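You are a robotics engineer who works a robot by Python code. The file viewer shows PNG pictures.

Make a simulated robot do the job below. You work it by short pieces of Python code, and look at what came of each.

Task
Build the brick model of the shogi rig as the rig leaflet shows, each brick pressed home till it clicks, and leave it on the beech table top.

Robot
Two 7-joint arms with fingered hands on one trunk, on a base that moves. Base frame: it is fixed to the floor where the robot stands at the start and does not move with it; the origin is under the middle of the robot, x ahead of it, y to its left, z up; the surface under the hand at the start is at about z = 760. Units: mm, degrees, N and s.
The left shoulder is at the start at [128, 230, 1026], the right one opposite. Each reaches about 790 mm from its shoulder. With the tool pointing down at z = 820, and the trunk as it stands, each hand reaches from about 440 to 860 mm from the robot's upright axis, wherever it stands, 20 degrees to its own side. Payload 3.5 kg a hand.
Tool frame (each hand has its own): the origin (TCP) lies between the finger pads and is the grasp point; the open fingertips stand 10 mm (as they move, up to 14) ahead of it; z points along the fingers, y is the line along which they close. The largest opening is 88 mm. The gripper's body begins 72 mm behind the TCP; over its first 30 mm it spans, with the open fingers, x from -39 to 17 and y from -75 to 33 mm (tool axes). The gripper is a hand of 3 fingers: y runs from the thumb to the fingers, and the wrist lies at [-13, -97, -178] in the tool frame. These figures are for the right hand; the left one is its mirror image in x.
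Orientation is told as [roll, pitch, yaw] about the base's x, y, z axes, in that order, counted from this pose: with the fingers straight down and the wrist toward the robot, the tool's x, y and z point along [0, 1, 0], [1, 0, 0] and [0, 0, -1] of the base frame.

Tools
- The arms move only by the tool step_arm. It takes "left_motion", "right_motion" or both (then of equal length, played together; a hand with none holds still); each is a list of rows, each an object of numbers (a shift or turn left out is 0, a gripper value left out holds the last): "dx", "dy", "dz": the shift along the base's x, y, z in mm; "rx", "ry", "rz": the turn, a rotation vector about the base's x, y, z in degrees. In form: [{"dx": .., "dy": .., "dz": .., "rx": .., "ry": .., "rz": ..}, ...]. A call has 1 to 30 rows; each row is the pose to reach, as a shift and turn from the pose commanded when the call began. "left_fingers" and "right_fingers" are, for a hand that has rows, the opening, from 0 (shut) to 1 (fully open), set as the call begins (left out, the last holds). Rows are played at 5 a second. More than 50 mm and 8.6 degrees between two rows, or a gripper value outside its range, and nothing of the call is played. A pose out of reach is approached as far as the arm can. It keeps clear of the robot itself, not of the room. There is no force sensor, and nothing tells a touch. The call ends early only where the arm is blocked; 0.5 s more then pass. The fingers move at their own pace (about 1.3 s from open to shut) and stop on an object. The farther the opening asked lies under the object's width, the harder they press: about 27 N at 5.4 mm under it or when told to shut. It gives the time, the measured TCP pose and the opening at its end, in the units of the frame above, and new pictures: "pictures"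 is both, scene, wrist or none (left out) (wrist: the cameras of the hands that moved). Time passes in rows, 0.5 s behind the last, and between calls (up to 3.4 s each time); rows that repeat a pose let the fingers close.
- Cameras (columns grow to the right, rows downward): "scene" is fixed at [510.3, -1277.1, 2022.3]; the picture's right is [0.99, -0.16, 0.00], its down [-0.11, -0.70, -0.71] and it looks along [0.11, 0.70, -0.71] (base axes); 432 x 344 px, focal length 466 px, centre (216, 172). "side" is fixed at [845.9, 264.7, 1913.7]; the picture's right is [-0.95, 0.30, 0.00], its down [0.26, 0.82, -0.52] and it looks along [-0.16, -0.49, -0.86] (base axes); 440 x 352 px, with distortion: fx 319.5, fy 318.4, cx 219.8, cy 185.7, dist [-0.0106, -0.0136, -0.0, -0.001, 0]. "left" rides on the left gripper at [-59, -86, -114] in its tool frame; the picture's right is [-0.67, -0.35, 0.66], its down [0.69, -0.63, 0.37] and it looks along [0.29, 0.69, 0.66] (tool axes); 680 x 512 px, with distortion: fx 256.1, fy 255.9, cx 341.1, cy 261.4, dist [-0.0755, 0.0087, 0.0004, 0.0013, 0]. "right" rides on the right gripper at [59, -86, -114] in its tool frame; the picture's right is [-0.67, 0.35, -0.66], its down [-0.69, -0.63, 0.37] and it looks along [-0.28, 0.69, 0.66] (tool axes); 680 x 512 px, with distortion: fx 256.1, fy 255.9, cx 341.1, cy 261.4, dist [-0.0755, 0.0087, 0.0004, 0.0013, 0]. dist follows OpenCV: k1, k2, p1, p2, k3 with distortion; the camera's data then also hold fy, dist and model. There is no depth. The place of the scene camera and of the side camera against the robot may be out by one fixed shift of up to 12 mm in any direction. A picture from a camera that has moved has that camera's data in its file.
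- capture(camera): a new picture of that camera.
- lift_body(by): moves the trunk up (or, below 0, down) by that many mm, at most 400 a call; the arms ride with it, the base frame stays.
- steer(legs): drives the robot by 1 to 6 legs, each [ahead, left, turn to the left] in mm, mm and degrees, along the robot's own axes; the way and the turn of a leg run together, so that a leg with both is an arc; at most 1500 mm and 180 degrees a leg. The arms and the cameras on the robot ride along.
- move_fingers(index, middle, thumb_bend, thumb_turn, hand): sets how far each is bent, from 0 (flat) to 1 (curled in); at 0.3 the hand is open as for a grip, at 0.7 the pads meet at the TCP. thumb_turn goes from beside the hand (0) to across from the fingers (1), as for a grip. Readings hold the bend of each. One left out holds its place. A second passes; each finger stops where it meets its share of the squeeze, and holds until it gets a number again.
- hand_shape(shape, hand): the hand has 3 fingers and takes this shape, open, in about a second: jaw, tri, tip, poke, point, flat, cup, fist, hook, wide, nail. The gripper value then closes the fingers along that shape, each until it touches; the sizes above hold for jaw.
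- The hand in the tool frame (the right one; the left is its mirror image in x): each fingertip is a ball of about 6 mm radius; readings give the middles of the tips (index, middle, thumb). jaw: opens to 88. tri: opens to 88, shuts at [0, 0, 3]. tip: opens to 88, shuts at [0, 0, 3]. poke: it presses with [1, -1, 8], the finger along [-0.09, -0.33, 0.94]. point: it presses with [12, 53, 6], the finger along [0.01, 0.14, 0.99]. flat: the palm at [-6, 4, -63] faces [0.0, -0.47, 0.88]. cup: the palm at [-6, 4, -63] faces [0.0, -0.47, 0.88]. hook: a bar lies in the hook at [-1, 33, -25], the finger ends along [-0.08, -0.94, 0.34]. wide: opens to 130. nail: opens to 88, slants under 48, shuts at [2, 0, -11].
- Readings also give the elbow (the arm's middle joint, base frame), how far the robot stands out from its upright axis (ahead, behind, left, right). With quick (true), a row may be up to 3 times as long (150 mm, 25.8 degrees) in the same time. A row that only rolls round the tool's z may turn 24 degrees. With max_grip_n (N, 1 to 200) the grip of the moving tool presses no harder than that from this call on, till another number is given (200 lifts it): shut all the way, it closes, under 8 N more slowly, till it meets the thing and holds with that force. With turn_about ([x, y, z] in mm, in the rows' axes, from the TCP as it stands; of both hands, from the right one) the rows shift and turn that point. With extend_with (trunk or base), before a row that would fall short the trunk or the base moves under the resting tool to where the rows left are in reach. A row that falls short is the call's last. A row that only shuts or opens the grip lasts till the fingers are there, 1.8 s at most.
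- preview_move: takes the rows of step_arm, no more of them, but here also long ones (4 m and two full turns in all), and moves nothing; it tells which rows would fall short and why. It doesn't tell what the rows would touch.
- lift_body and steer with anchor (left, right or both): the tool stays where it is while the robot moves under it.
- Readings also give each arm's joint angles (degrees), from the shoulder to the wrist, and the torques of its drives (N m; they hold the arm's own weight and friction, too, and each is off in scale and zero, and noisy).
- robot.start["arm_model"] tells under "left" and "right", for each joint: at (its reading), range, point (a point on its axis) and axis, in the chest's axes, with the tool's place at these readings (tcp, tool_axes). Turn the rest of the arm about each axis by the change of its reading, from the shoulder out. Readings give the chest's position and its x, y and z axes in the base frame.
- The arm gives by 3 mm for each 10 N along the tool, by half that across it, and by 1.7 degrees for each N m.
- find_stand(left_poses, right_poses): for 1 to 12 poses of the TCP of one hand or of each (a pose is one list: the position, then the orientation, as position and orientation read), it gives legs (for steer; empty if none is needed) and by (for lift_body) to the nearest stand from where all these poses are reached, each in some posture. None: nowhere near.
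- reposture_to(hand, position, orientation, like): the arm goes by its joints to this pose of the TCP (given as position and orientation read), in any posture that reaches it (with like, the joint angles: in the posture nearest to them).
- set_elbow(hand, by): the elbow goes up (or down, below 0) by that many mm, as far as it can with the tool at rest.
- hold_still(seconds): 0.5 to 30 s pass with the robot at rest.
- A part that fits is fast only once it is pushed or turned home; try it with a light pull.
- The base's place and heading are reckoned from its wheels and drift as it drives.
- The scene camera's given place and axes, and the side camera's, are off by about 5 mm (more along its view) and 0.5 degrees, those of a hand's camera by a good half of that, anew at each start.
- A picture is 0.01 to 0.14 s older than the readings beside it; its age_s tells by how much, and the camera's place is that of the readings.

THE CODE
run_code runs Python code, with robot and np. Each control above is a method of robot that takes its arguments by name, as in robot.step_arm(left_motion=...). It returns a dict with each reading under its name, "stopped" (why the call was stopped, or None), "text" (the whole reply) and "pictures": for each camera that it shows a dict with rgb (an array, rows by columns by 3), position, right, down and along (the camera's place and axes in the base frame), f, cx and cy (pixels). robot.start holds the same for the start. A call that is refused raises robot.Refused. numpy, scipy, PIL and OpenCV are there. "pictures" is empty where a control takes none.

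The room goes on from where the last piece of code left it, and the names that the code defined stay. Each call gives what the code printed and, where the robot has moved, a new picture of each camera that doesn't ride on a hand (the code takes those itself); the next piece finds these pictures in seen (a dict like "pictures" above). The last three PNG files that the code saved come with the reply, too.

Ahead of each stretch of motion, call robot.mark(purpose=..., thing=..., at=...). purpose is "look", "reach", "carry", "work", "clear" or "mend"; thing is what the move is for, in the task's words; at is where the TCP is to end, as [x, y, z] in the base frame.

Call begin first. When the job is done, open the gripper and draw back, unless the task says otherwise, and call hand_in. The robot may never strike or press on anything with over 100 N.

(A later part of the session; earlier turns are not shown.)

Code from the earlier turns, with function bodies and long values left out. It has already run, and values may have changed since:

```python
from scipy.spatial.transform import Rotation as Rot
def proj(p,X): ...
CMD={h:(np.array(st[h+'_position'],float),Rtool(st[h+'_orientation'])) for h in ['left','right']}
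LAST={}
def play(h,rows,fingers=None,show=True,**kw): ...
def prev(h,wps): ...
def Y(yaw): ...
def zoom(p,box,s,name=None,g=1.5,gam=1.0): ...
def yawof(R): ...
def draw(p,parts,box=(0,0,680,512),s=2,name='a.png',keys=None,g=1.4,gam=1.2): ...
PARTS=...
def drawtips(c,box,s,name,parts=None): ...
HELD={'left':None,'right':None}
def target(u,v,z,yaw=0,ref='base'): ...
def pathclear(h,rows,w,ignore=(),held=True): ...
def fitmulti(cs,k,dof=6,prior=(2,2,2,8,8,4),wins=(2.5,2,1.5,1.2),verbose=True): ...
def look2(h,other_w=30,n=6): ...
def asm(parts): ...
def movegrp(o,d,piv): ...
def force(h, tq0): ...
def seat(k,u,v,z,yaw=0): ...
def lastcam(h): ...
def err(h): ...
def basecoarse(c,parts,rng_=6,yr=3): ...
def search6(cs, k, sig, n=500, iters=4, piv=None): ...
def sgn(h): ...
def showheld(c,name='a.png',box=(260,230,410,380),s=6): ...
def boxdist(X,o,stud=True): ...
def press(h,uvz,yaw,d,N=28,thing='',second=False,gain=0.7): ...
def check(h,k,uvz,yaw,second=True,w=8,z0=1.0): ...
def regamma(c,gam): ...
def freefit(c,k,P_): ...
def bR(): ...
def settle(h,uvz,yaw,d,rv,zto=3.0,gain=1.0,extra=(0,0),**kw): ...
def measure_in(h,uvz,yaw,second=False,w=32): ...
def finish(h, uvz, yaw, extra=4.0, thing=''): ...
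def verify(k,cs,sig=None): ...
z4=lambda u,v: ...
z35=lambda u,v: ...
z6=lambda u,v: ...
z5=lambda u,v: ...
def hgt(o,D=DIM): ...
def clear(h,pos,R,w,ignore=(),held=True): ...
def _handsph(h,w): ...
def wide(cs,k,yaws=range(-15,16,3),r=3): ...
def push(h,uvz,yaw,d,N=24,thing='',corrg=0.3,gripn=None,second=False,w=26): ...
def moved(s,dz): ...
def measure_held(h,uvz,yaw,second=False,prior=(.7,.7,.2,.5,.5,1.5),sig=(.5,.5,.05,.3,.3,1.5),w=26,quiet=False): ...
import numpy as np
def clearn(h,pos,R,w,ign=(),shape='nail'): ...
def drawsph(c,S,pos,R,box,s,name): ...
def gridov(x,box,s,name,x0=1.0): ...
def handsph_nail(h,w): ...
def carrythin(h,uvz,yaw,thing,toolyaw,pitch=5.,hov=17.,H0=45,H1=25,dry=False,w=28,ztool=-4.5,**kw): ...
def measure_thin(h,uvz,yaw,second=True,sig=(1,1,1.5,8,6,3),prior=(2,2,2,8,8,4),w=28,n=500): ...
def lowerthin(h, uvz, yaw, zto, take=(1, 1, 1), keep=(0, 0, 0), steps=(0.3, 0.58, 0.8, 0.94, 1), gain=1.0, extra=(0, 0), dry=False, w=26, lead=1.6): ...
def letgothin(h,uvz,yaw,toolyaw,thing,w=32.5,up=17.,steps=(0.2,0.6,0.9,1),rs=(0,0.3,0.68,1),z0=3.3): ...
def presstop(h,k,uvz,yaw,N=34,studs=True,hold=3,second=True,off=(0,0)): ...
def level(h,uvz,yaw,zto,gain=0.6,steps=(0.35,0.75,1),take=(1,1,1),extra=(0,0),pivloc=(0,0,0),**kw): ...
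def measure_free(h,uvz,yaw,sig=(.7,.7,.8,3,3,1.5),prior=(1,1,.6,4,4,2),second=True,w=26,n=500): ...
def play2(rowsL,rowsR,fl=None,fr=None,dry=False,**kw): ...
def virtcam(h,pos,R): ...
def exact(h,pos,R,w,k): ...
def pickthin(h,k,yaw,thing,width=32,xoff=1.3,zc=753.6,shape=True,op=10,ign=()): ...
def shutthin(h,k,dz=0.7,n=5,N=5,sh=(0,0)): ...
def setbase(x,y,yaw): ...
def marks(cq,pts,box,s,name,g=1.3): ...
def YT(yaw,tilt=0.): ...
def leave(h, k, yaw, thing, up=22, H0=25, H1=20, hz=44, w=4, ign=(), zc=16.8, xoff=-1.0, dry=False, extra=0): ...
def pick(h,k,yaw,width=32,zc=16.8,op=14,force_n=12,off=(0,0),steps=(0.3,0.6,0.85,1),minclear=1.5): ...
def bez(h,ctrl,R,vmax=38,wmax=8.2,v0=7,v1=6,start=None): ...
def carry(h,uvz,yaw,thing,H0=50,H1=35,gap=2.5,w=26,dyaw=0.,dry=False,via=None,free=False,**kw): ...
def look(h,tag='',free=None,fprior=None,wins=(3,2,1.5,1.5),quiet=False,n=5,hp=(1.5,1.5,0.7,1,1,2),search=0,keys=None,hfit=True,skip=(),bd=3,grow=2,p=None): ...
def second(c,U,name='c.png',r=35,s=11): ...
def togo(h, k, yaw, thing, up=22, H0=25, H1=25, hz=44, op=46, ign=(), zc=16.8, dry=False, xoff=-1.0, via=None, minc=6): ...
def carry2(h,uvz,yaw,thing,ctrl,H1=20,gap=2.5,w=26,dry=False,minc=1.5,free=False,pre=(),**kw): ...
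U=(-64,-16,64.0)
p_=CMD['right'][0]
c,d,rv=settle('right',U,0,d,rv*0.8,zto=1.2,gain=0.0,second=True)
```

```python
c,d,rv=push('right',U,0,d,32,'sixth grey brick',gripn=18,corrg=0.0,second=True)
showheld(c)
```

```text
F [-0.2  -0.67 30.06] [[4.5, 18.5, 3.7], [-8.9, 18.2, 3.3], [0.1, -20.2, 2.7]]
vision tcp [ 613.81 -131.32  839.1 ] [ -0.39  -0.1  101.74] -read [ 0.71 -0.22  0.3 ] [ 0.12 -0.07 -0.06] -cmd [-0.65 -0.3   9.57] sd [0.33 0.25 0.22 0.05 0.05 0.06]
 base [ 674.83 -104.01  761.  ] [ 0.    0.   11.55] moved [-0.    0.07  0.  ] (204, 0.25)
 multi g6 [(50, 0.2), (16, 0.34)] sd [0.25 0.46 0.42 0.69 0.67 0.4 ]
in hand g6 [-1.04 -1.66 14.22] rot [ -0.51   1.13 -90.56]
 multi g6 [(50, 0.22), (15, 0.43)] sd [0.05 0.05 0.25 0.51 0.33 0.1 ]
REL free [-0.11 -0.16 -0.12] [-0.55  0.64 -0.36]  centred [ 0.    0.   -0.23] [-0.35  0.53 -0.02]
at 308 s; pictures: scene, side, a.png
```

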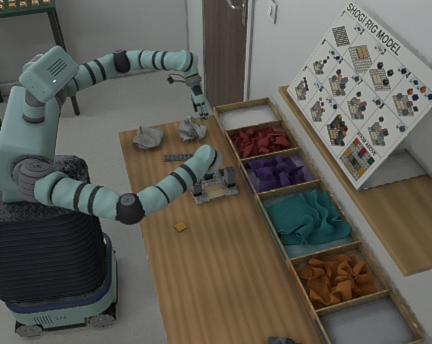

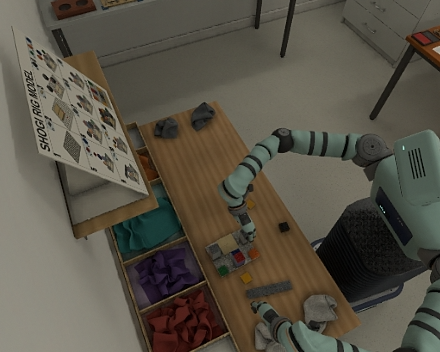

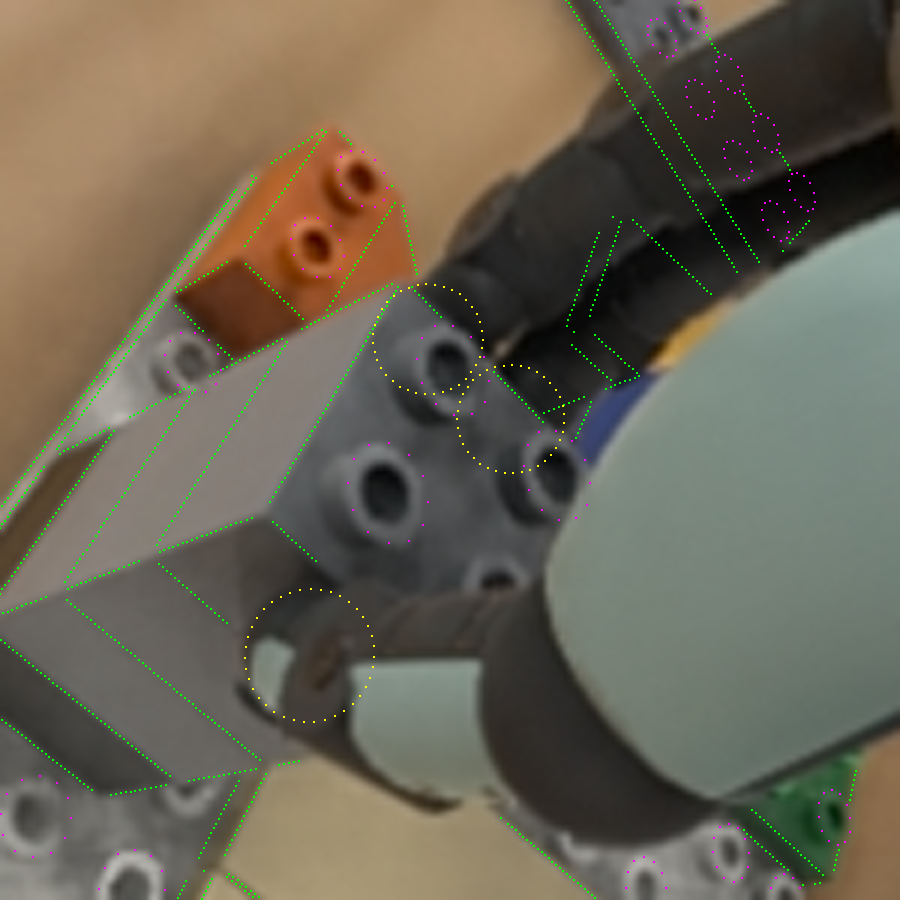

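```python
finish('right',U,0,extra=0)
yb=yawof(PARTS['beam']['R']);print(PARTS['beam']['t'],yb)
tt,Rp=target(0,-16,83.2);yp=yawof(bR())+90
for tl in (0,-6,6):
    print(tl,prev('right',[(CMD['right'][0]+[0,0,40],CMD['right'][1]),(tt+[0,0,45],YT(yp,tl)),(tt+[0,0,-3],YT(yp,tl))]))
rows=togo('right','beam',yb+90,'grey 2x10 plate',up=26,H0=14,H1=40,hz=48,op=44,ign=('g6',),xoff=1.0,via=[(590,-50,880)],zc=-5,dry=True)
play2([CMD['left']],rows,dry=True)
```

```text
F [-0.79  0.9   6.89]
[591.98  65.85 761.  ] -4.6552434667813705
0 every row is in reach
-6 every row is in reach
6 right hand would fall short: row 2, 3 (row 2: the arm is stretched; short by 7.0 mm and 1.0 degrees; the last pose is in reach with the trunk moved by -50.0 mm; with extend_with the robot looks for a place from which the rows are in reach)
clear [(27.2, 'g3'), (32.0, 'g3'), (33.6, 'g3'), (38.8, 'g3'), (47.2, 'red'), (51.0, 'red'), (60.3, 'beam'), (46.5, 'beam'), (35.2, 'beam'), (29.4, 'beam')] at grip (39.5, 'yelB')
every row is in reach 13
hands apart [206, 206, 204, 202, 191, 170, 142, 113, 88, 69, 61, 60, 61]
every row is in reach
left fingertips at the last pose, as now bent (base frame): [[675.0, 132.0, 888.0], [688.0, 136.0, 889.0], [661.0, 191.0, 888.0]]
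right fingertips at the last pose, as now bent (base frame): [[590.0, 84.0, 806.0], [603.0, 83.0, 806.0], [590.0, 46.0, 807.0]] 13
at 309 s; pictures: scene, side
```

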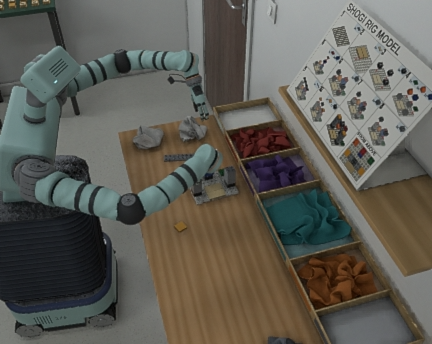

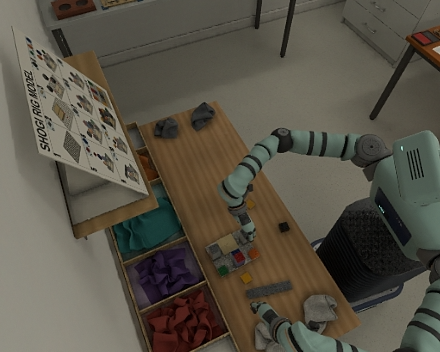

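```python
c=togo('right','beam',yb+90,'grey 2x10 plate',up=26,H0=14,H1=40,hz=48,op=44,ign=('g6',),xoff=1.0,via=[(590,-50,880)],zc=-5)
print(c['fit'],c['fsd'])
draw(c,PARTS,(100,100,500,500),2,'a.png')
cL=look('left','parked',bd=0);draw(cL,PARTS,(230,0,680,400),2,'b.png')
```

```text
clear [(27.2, 'g3'), (32.0, 'g3'), (33.6, 'g3'), (38.8, 'g3'), (47.2, 'red'), (51.0, 'red'), (60.3, 'beam'), (46.5, 'beam'), (35.2, 'beam'), (29.4, 'beam')] at grip (39.5, 'yelB')
every row is in reach 13
right t 312.6 at [591.8  67.8 808.8] [0.1, -0.2, 85.3] err [-1.18  2.03 -0.2 ] [ 0.21  0.08 -0.04] w 44.1
vision tcp [591.38  67.3  809.23] [ 0.12 -0.2  85.29] -read [-0.42 -0.5   0.43] [-0.    0.02 -0.01] -cmd [-1.6   1.53  0.23] sd [0.43 0.46 0.37 0.13 0.11 0.14]
 base [ 674.83 -104.01  761.  ] [ 0.    0.   11.55] moved [0. 0. 0.] None
beam [592.09  66.29 761.  ] -4.762799359709627 (232, 0.23)
{'yelB': (104, 0.2), 'beam': (232, 0.23)} {'beam': array([0.29, 0.22, 0.16]), 'base': array([2., 2., 1.])}
vision tcp [668.94 162.64 890.44] [  3.91  -0.15 -71.91] -read [-0.76  1.74 -0.96] [0.14 0.03 0.09] -cmd [-1.06  2.64  0.44] sd [0.32 0.16 0.35 0.05 0.05 0.04]
at 313 s; pictures: scene, side, a.png, b.png
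```

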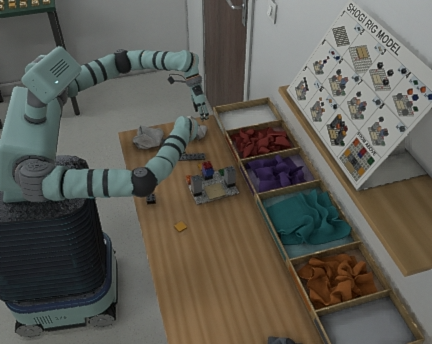

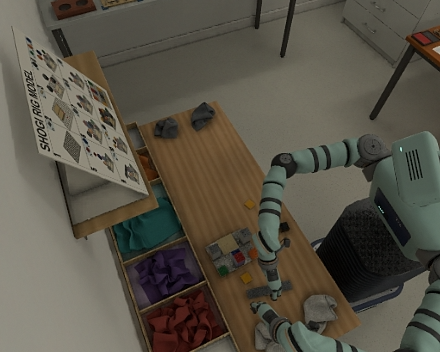

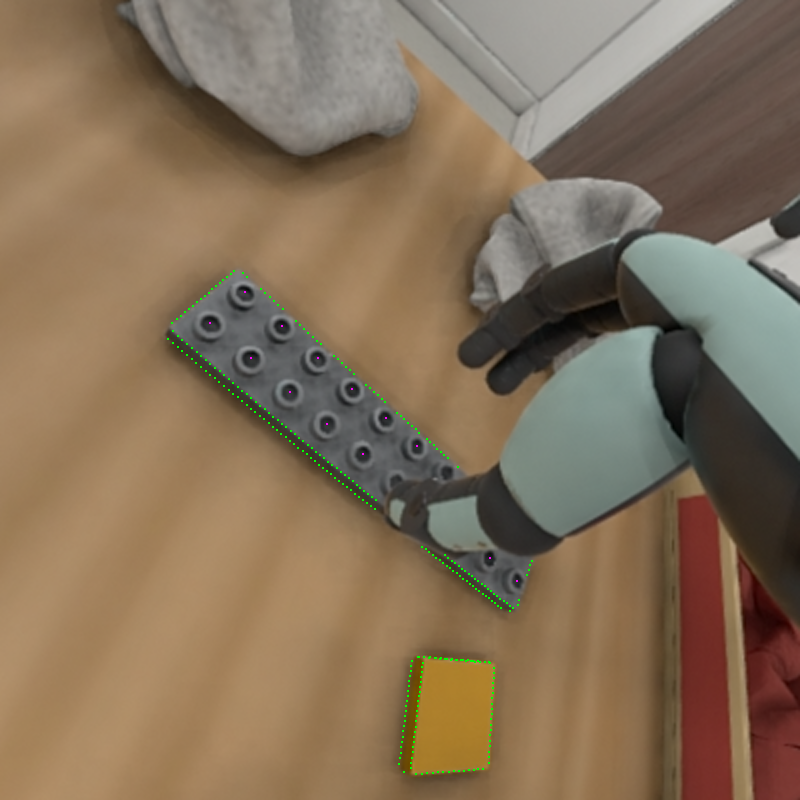

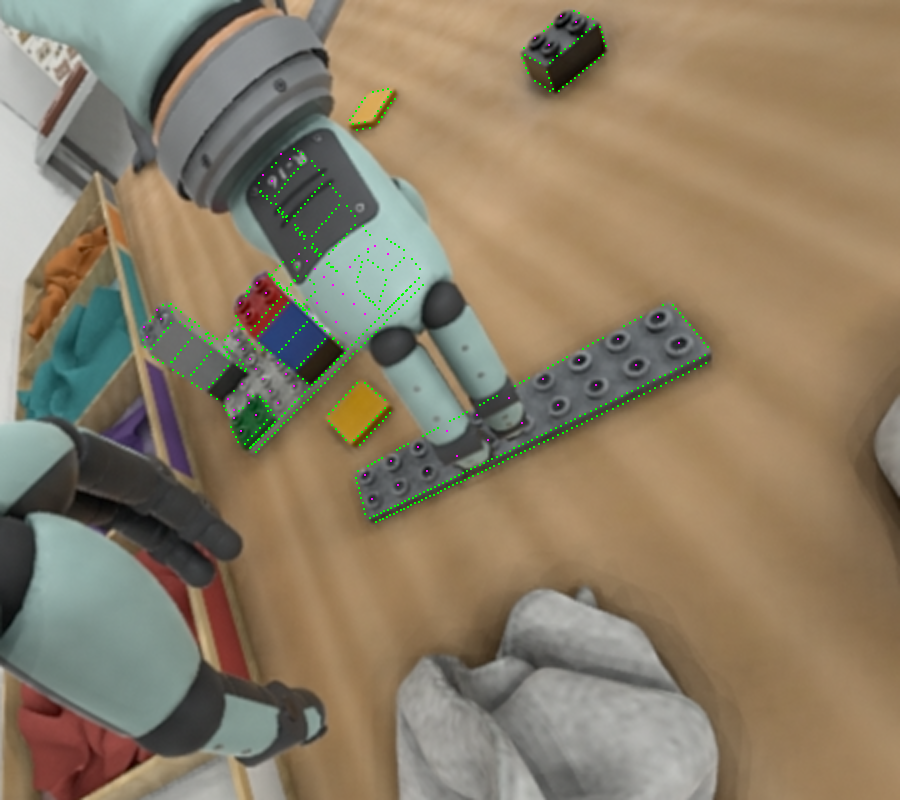

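```python
c=pickthin('right','beam',yawof(PARTS['beam']['R'])+90,'grey 2x10 plate',zc=753.8,xoff=1.0,op=9)
drawtips(c,(260,230,410,380),6,'a.png')
cL=look2('right',41);uv=proj(cL,PARTS['beam']['t'][None])[0];zoom(cL,(int(uv[0]-50),int(uv[1]-60),int(uv[0]+50),int(uv[1]+40)),9,'b.png')
```

```text
clear (36.5, 'yelB')
right t 315.3 at [594.   65.8 754.8] [0.0, -0.1, 85.3] err [ 0.07 -0.14  1.  ] [ 0.1  -0.01  0.06] w 39.8
F [-0.53 -1.33  5.72] [[1.3, 25.8, -11.5], [-7.4, -3.2, -39.8], [-0.4, -25.0, -11.5]]
vision tcp [592.53  66.12 755.82] [ 0.14 -0.16 85.33] -read [-1.47  0.32  1.02] [0.07 0.13 0.03] -cmd [-1.4   0.18  2.02] sd [0.32 0.39 0.31 0.12 0.1  0.13]
 base [ 674.83 -104.01  761.  ] [ 0.    0.   11.55] moved [0. 0. 0.] None
part in tool [ 0.43 -0.01 -5.18]
at 315 s; pictures: scene, side, a.png, b.png
```

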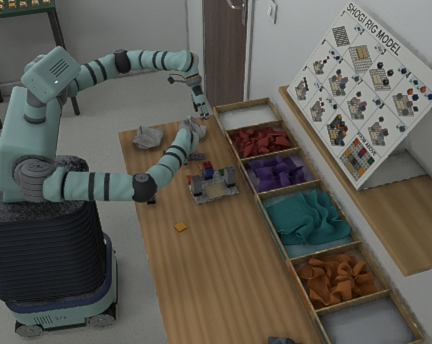

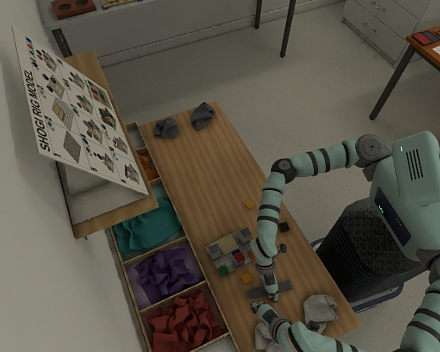

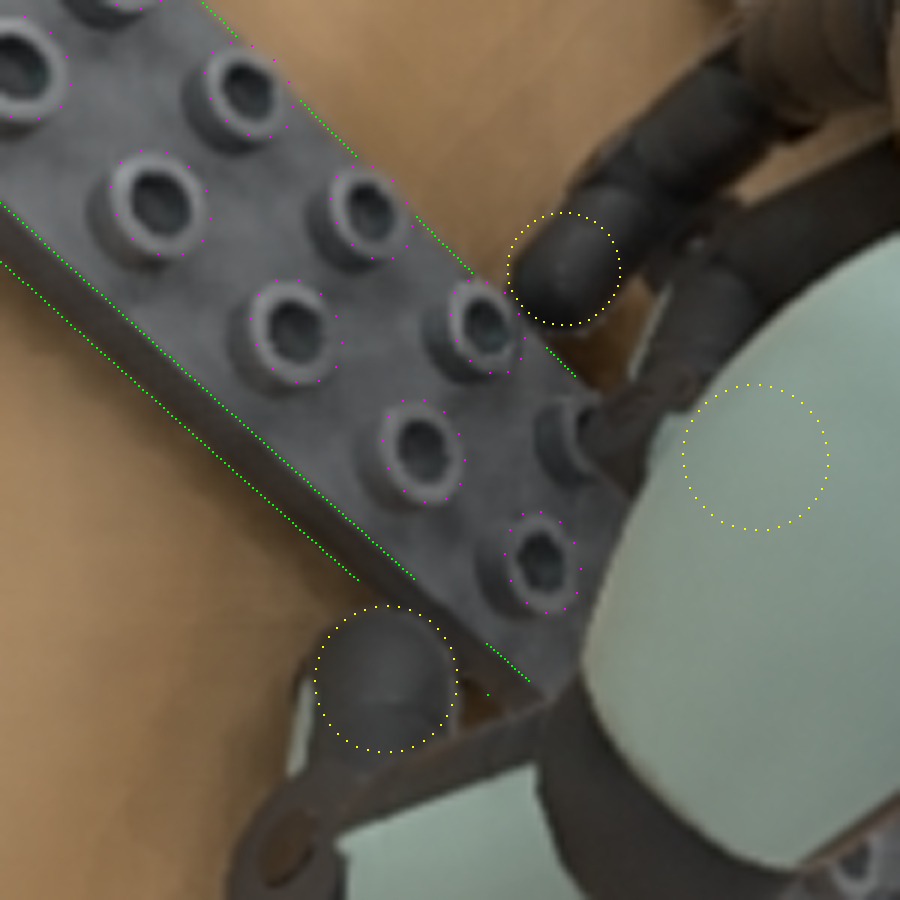

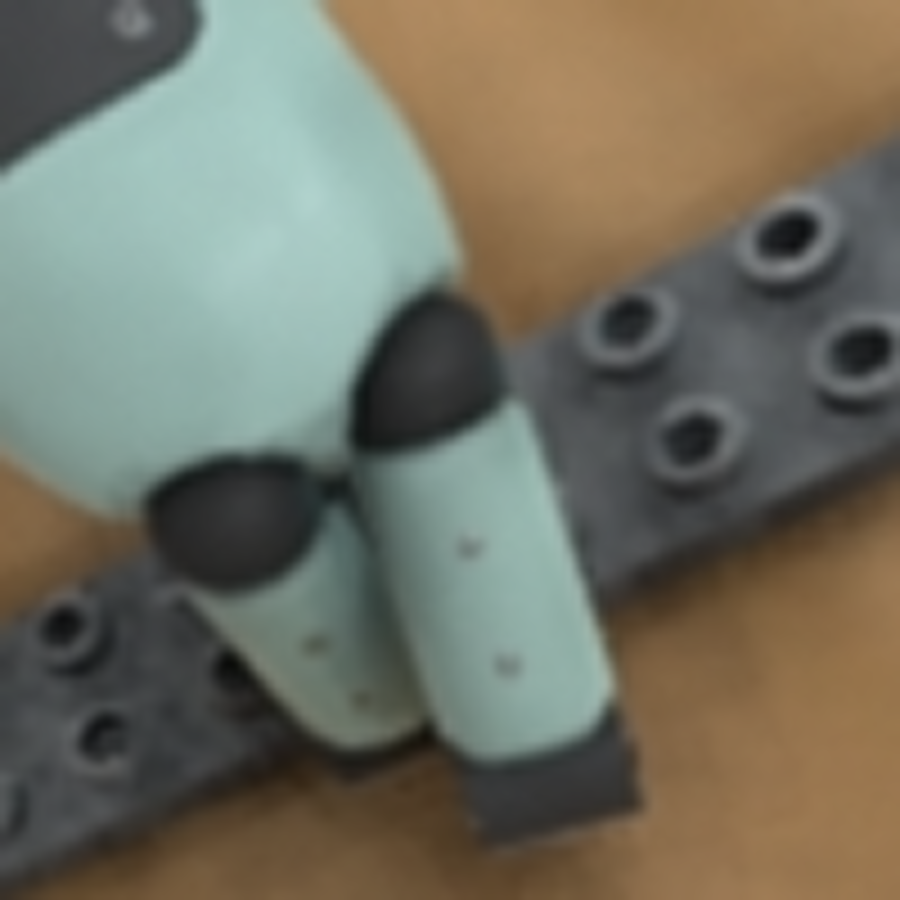

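```python
c=shutthin('right','beam',dz=0.0,n=5,N=4)
showheld(c)
```

```text
right t 316.8 at [594.   65.9 754.4] [0.1, -0.2, 85.3] err [ 0.07 -0.04  0.6 ] [0.21 0.08 0.06] w 28.0
F [1.71 1.45 1.37] [[0.3, 18.7, -11.5], [-8.3, -3.4, -45.0], [0.8, -20.3, -12.2]]
vision tcp [593.16  66.28 754.64] [ 0.09 -0.22 85.33] -read [-0.84  0.38  0.24] [ 0.02 -0.01  0.03] -cmd [-0.76  0.34  0.84] sd [0.46 0.42 0.56 0.14 0.13 0.13]
 base [ 674.83 -104.01  761.  ] [ 0.    0.   11.55] moved [0. 0. 0.] None
 held fit {'beam': (211, 0.18)} {'beam': array([0.07, 0.16, 0.17, 0.36, 0.18, 0.12])}
in hand beam [ 0.6  -1.02 -5.52] rot [  0.12  -0.34 -89.4 ]
at 317 s; pictures: scene, side, a.png
```

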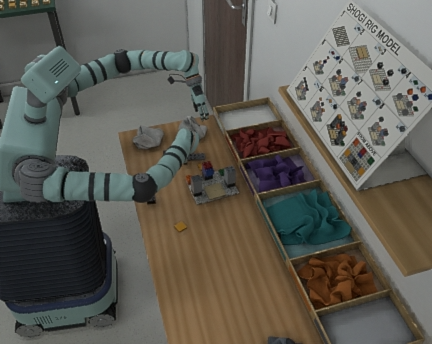

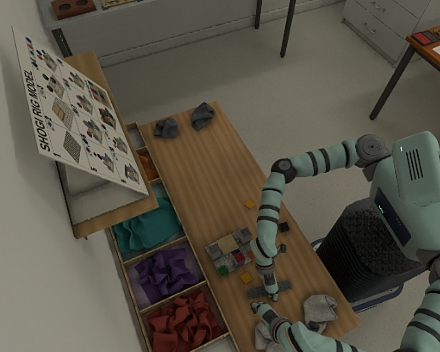

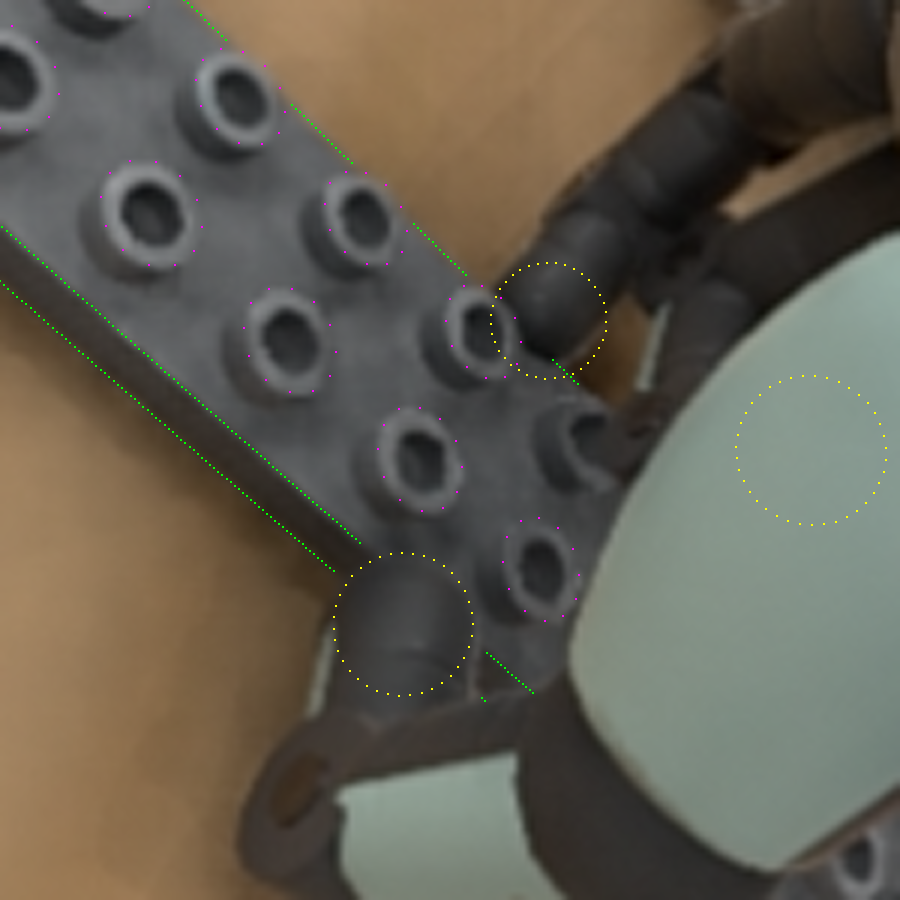

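```python
h='right';p_,R=CMD[h];U=(0,-16,83.2)
robot.mark(purpose='carry',thing='grey 2x10 plate',at=[float(x) for x in target(*U)[0]-[0,0,4]])
play(h,[(p_+[0,0,z],R) for z in (5,13,22,30)]);print(LAST['right_fingertips'])
c,d,rv=measure_thin(h,U,0,sig=(1,1,1.5,4,6,2),n=700)
draw(c,PARTS,(100,100,500,500),2,'a.png');draw(c['second'],PARTS,(330,80,680,350),3,'b.png')
```

```text
right t 318.0 at [592.9  65.1 784.1] [0.1, -0.2, 85.3] err [-1.03 -0.84  0.3 ] [0.21 0.08 0.06] w 25.1
[[1.0, 18.5, -10.1], [-7.7, -3.1, -46.2], [0.8, -20.9, -11.7]]
vision tcp [592.46  65.64 783.93] [ 0.12 -0.22 85.34] -read [-0.44  0.54 -0.17] [0.02 0.02 0.04] -cmd [-1.47 -0.3   0.13] sd [0.52 0.44 0.63 0.14 0.13 0.14]
 base [ 674.83 -104.01  761.  ] [ 0.    0.   11.55] moved [0. 0. 0.] None
 multi beam [(220, 0.33), (192, 0.27)] sd [0.07 0.07 0.08 0.31 0.09 0.07]
in hand beam [-0.07 -1.36 -1.29] rot [ -0.2   -8.35 -89.91]
REL bottom [-47.06 197.38 -58.98] top [-47.94 197.63 -59.05] rot(base axes) [ -1.14  -8.18 -16.12]
at 318 s; pictures: scene, side, a.png, b.png
```

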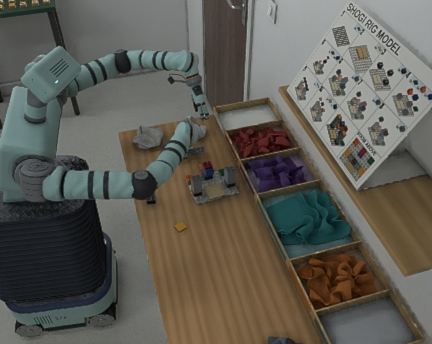

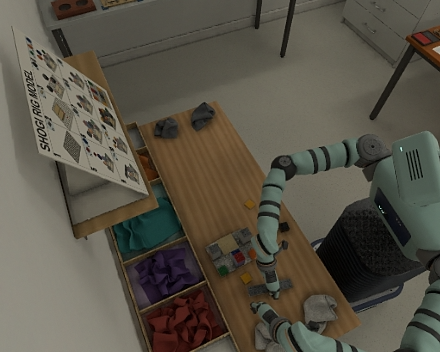

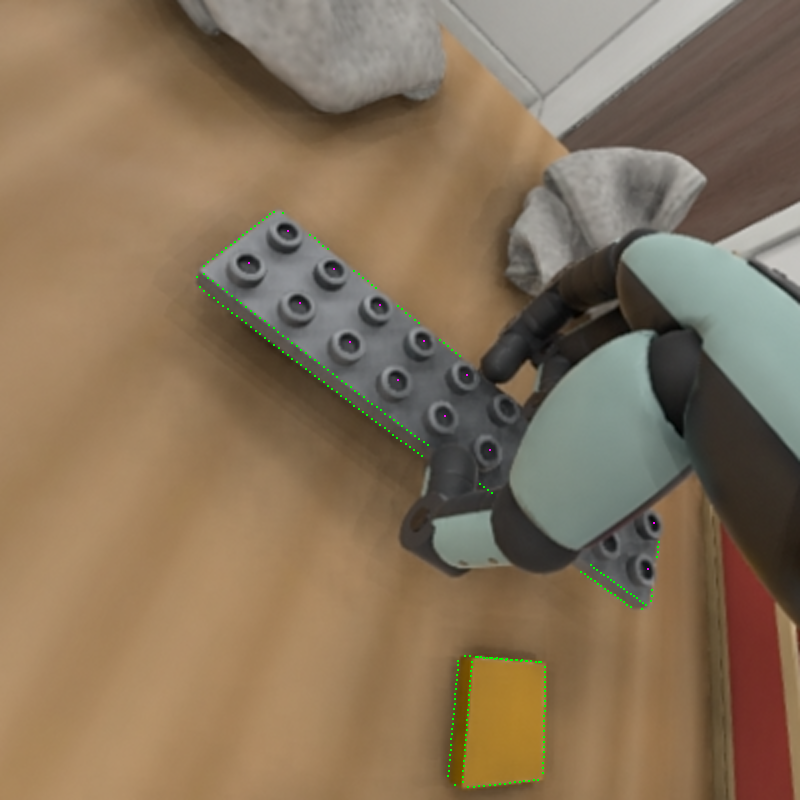

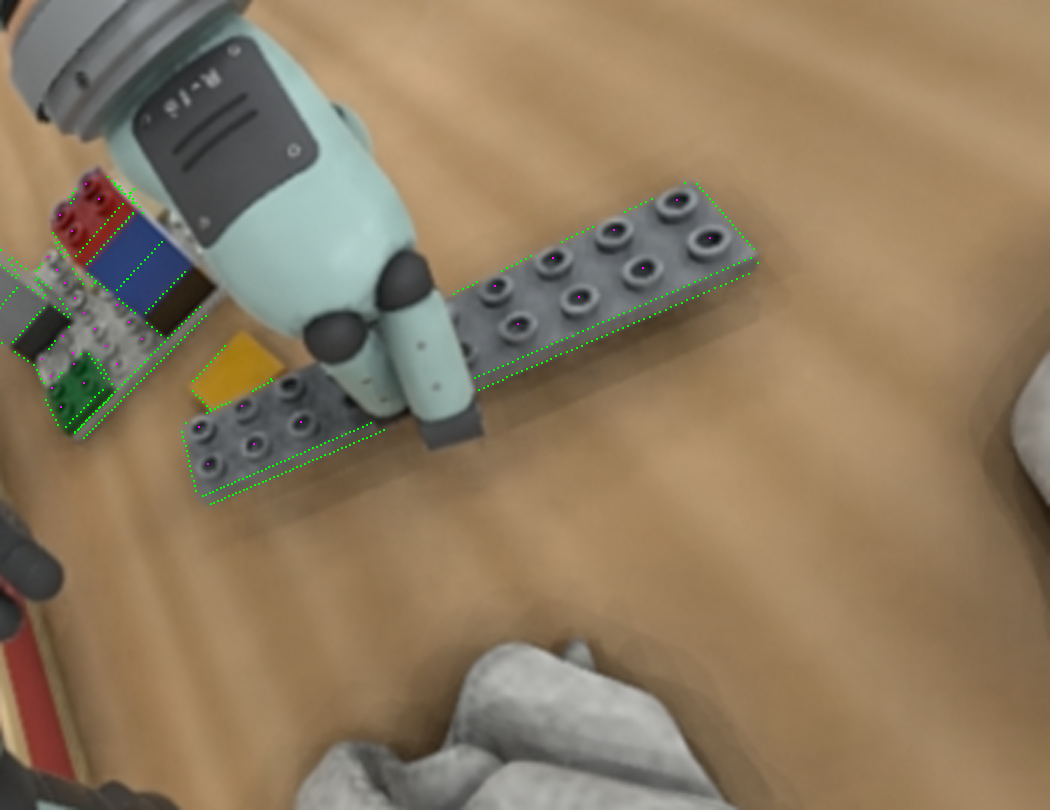

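```python
h='right';tt,Rp=target(*U);Rg=YT(yawof(bR())+90-0.1,1.5);pos=tt+[0,0,4.4+33]-Rg@np.array([0.0,-1.3,-1.3]);p_=CMD[h][0]
rows=bez(h,[p_+[0,0,70],(630,-20,900),pos+[0,8,6],pos],Rg,v0=12,v1=7,vmax=40)
keepH=HELD[h]
for tl in (0,-14,8):
    HELD[h]=(keepH[0],keepH[1],Rot.from_rotvec([0,np.radians(tl),0]).as_matrix()@keepH[2])
    print(tl,(rows[-1][1]@HELD[h][2])[:,0],pathclear(h,rows,26))
HELD[h]=keepH
play2([CMD['left']],rows,dry=True)
for a,b in rows: print(a)
```

```text
0 [0.97 0.2  0.12] [(43.6, 'yelB'), (59.4, 'yelB'), (57.6, 'red'), (47.9, 'red'), (43.4, 'red'), (47.9, 'red'), (33.5, 'g6'), (27.7, 'g6'), (25.5, 'g6'), (23.4, 'g6')]
-14 [0.92 0.19 0.36] [(53.1, 'yelB'), (65.6, 'yelB'), (57.6, 'red'), (47.9, 'red'), (44.1, 'red'), (45.0, 'red'), (19.8, 'g6'), (8.6, 'g6'), (6.5, 'g6'), (4.4, 'g6')]
8 [ 0.98  0.2  -0.02] [(34.8, 'yelB'), (50.9, 'yelB'), (57.6, 'red'), (45.9, 'red'), (40.6, 'red'), (47.8, 'red'), (37.4, 'g5'), (36.0, 'g5'), (33.6, 'g5'), (31.3, 'g5')]
hands apart [68, 65, 64, 64, 79, 104, 130, 150, 164, 170]
every row is in reach
left fingertips at the last pose, as now bent (base frame): [[675.0, 132.0, 888.0], [688.0, 136.0, 889.0], [661.0, 191.0, 888.0]]
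right fingertips at the last pose, as now bent (base frame): [[673.0, -101.0, 890.0], [687.0, -120.0, 926.0], [681.0, -139.0, 891.0]] 10
[594.28  65.1  795.  ]
[596.76  59.32 814.57]
[603.87  43.15 838.64]
[616.34  15.49 860.47]
[630.87 -15.97 874.64]
[646.45 -49.07 882.72]
[660.04 -77.76 885.33]
[669.96 -98.98 884.62]
[ 675.91 -112.56  882.46]
[ 677.75 -118.42  880.3 ]
at 318 s; pictures: scene, side
```

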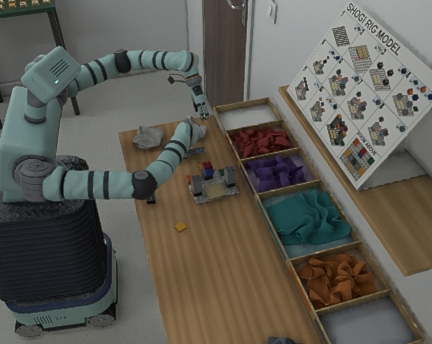

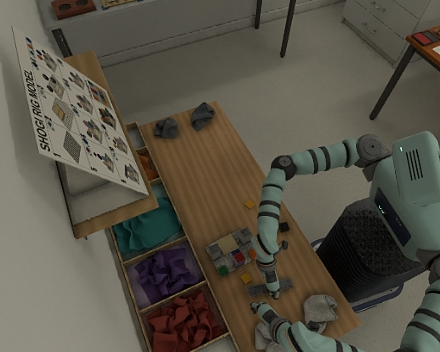

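```python
pos=pos-[0,0,2];rows=bez(h,[p_+[0,0,70],(630,-20,900),pos+[0,8,6],pos],Rg,v0=12,v1=7,vmax=40)
play(h,rows);print(LAST['right_fingertips'])
c,d,rv=measure_thin(h,U,0,sig=(1,1,1.2,3,7,1.5),n=800)
draw(c,PARTS,(100,100,500,500),2,'a.png');draw(c['second'],PARTS,(230,20,430,220),5,'b.png')
```

```text
right t 320.6 at [ 681.6 -120.1  878.2] [1.6, 0.0, 101.5] err [ 3.85 -1.68 -0.1 ] [-0.02  0.1   0.05] w 0.1
[[3.6, 4.4, -10.1], [-7.9, -2.5, -39.8], [2.3, -5.9, -11.0]]
vision tcp [ 681.14 -120.43  877.81] [  1.54  -0.01 101.49] -read [-0.46 -0.33 -0.39] [ 0.03 -0.06 -0.01] -cmd [ 3.39 -2.   -0.49] sd [0.49 0.41 0.22 0.08 0.06 0.08]
 base [ 674.81 -103.83  761.  ] [ 0.    0.   11.61] moved [-0.03  0.19  0.  ] (183, 0.33)
 multi beam [(109, 0.54), (38, 0.61)] sd [0.26 0.27 0.31 0.7  0.27 0.3 ]
in hand beam [-2.21 -3.2  -3.17] rot [  0.07 -22.8  -92.25]
REL bottom [ 5.15 -4.74 36.72] top [ 2.83 -4.65 36.28] rot(base axes) [ -0.42 -21.26  -2.33]
at 321 s; pictures: scene, side, a.png, b.png
```

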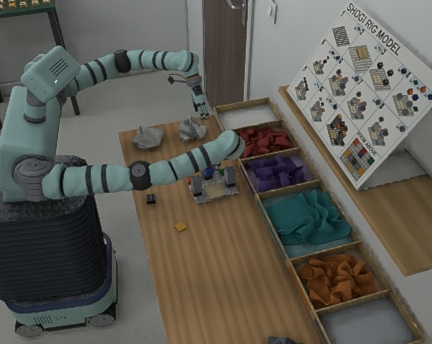

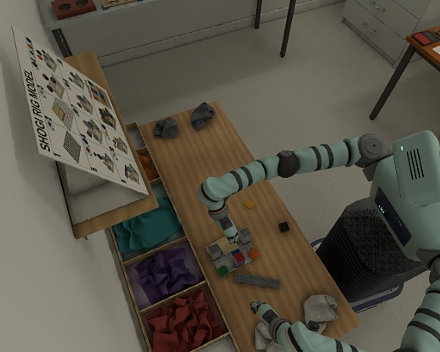

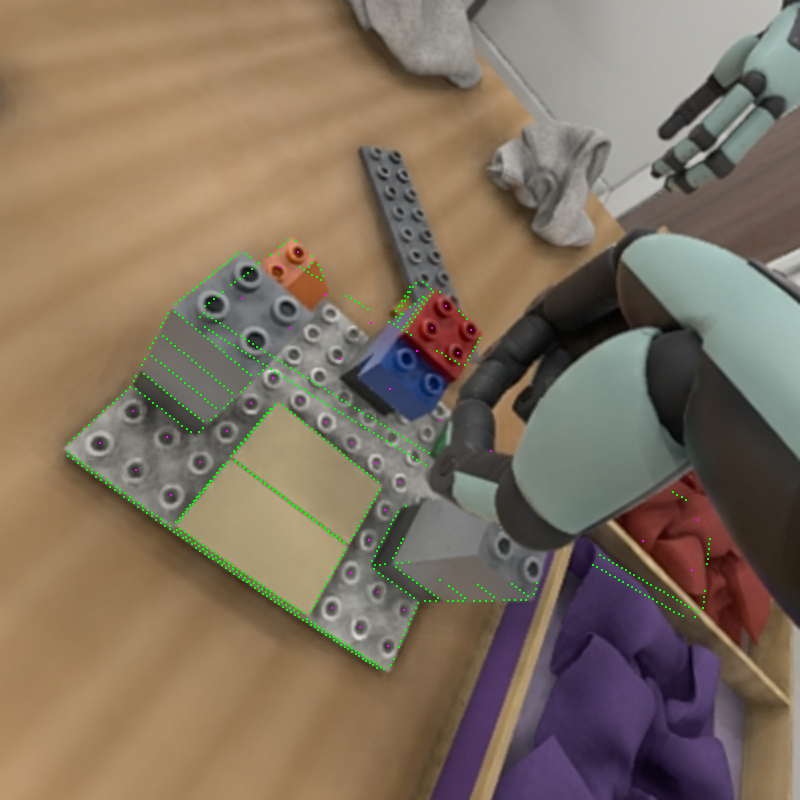

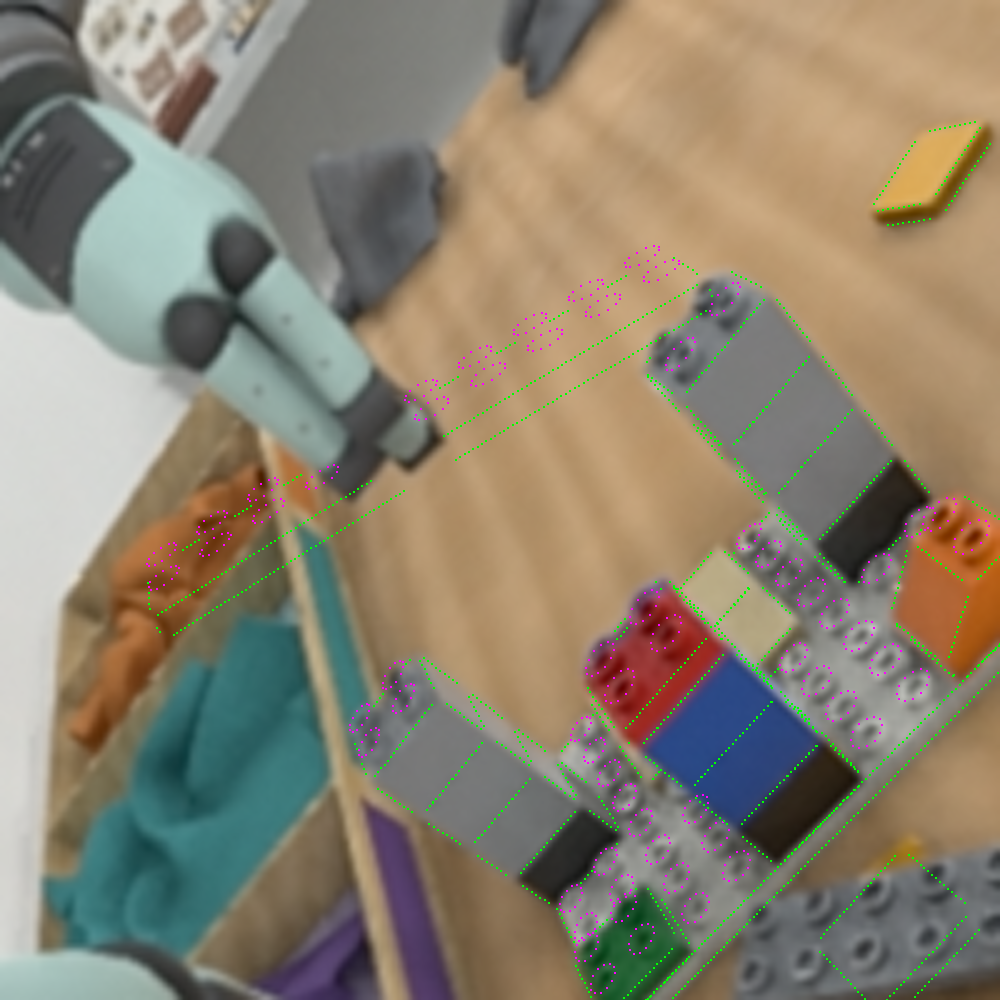

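```python
HELD['right']=None
cq=c['second'];zoom(cq,(330,130,600,300),4,'a.png');zoom(c,(240,150,380,290),6,'b.png')
def ray(cq,uv,z):
    import cv2
    K=np.array([[cq['f'],0,cq['cx']],[0,cq.get('fy',cq['f']),cq['cy']],[0,0,1]]);x,y=cv2.undistortPoints(np.array([[uv]],float),K,np.array(cq['dist']))[0,0]
    v=x*np.array(cq['right'])+y*np.array(cq['down'])+np.array(cq['along']);return cq['position']+v*(z-cq['position'][2])/v[2]
```

```text
at 321 s; pictures: a.png, b.png
```

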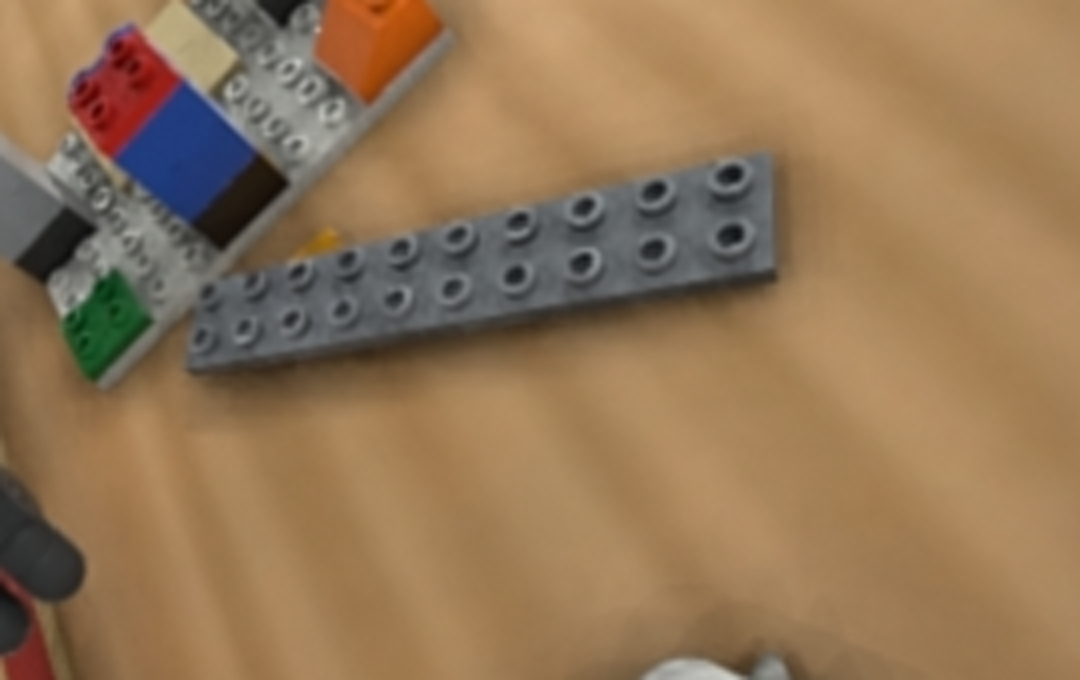

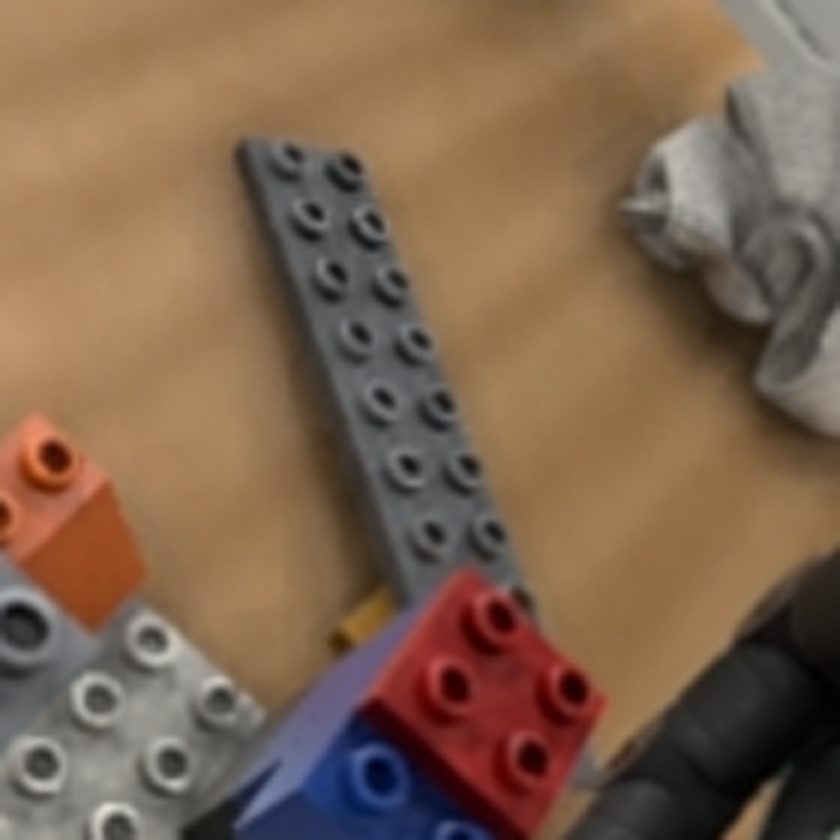

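```python
A=[ray(cq,(330+x/4,130+y/4),z) for x,y,z in((731,174,772),(731,235,772),(208,293,780),(202,339,780))];print(np.round(A,1))
a=(A[0]+A[1])/2;b=(A[2]+A[3])/2;ex=(b-a)/np.linalg.norm(b-a);ey=np.cross([0,0,1],ex);ey/=np.linalg.norm(ey);ez=np.cross(ex,ey)
PARTS['beam'].update(t=(a+b)/2-ez*10.8,R=np.c_[ex,ey,ez],on='hand')
cR=look('right','beam fallen',skip=('beam','yelB'),grow=3)
cL=look('left','beam fallen',skip=('beam','yelB'),bd=0)
search6([cR,cL],'beam',(2,2,2,3,3,2),n=900,iters=5);fitmulti([cR,cL],'beam',prior=(3,3,3,5,5,3))
o=PARTS['beam'];o['on']='table';print(o['t'],Rot.from_matrix(o['R']).as_euler('xyz',degrees=True),[o['t']+o['R']@[s*80,t*16,0] for s in(-1,1) for t in(-1,1)])
draw(cL,PARTS,(330,130,600,300),4,'a.png');draw(cR,PARTS,(240,150,380,290),6,'b.png')
```

```text
[[552.5  52.  772. ]
 [560.   66.4 772. ]
 [681.  -12.4 780. ]
 [687.8   2.7 780. ]]
vision tcp [ 680.97 -120.31  877.75] [  1.52   0.02 101.49] -read [-0.63 -0.21 -0.45] [ 0.   -0.08 -0.01] -cmd [ 3.22 -1.89 -0.55] sd [0.44 0.38 0.18 0.07 0.05 0.09]
 base [ 674.65 -103.76  761.  ] [ 0.    0.   11.66] moved [-0.16  0.07  0.  ] (209, 0.34)
vision tcp [668.64 162.58 890.22] [  3.89  -0.15 -71.87] -read [-1.06  1.88 -1.08] [0.14 0.05 0.13] -cmd [-1.36  2.58  0.22] sd [0.57 0.35 0.46 0.07 0.06 0.07]
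 multi beam [(108, 0.27), (188, 0.19)] sd [0.13 0.16 0.14 0.51 0.3  0.14]
[621.08  25.92 765.53] [ -0.06  -3.5  -26.65] [array([542.53,  47.43, 760.67]), array([556.89,  76.03, 760.63]), array([685.27, -24.2 , 770.43]), array([699.62,   4.4 , 770.39])]
at 321 s; pictures: a.png, b.png
```

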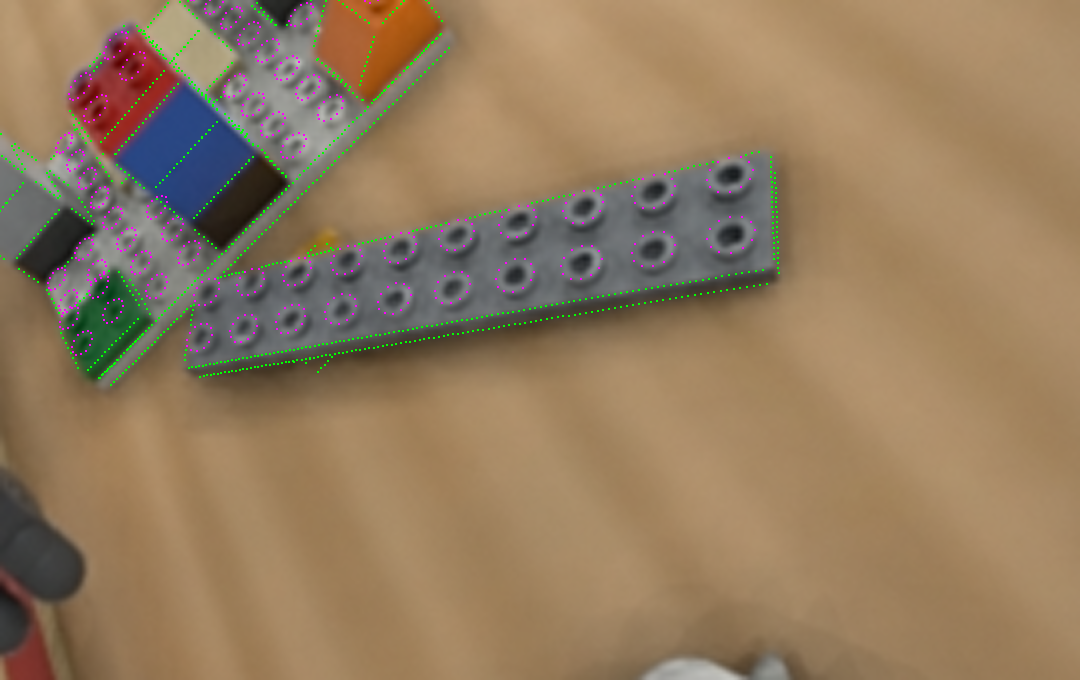

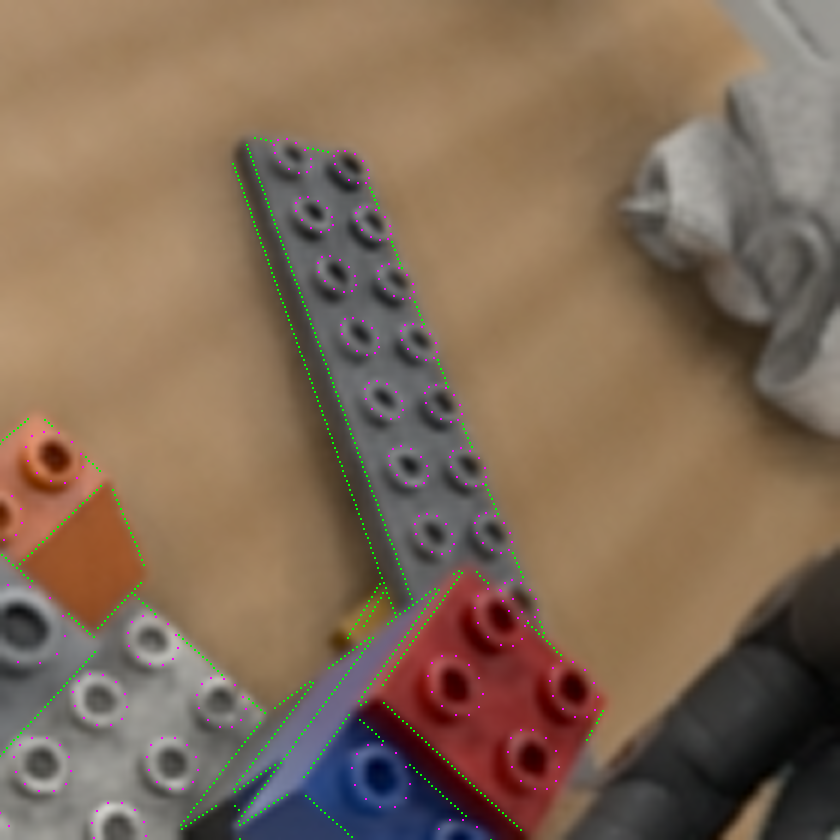

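```python
h='right';o=PARTS['beam']
def beamgrip(rel=-2.5,xoff=-3.0,zoff=0.2):
    o=PARTS['beam'];Rb=o['R'];Rg=Rb@Y(90);Rg=Rot.from_rotvec(Rg[:,1]*np.radians(rel)).as_matrix()@Rg
    mid=o['t']+Rb@[0,0,3.2+zoff];return mid-Rg@[xoff,-1.0,2.6],Rg
g,Rg=beamgrip();print(g,Rg)
PARTS['yelB']['t']=PARTS['yelB']['t']+[-1,-3,0]
robot.mark(purpose='mend',thing='grey 2x10 plate',at=[float(x) for x in g])
p_=CMD[h][0];e=g+[0,0,30]
rows=bez(h,[p_+[-10,35,0],(625,15,880),e+[0,0,25],e],Rg,v0=12)
s_=LAST[h+'_shape'];LAST[h+'_shape']='jaw';cl_=pathclear(h,rows,60);print(cl_,clear(h,g,Rg,46,('beam',)),clear(h,*CMD[h],88));LAST[h+'_shape']=s_
play2([CMD['left']],rows+[(g,Rg)],dry=True)
```

```text
[618.44  28.37 771.19] [[-0.89  0.45  0.09]
 [ 0.45  0.89 -0.05]
 [-0.1  -0.   -0.99]]
[(33.4, 'red'), (32.9, 'red'), (32.3, 'red'), (24.6, 'red'), (19.4, 'red'), (32.9, 'red'), (38.0, 'beam'), (26.6, 'beam'), (22.4, 'beam')] (24.1, 'yelB') (33.4, 'red')
hands apart [159, 141, 115, 87, 66, 57, 59, 63, 66, 83]
every row is in reach
left fingertips at the last pose, as now bent (base frame): [[675.0, 132.0, 888.0], [688.0, 136.0, 889.0], [661.0, 191.0, 888.0]]
right fingertips at the last pose, as now bent (base frame): [[616.0, 34.0, 781.0], [620.0, 24.0, 812.0], [613.0, 24.0, 782.0]] 10
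at 321 s; pictures: scene, side
```

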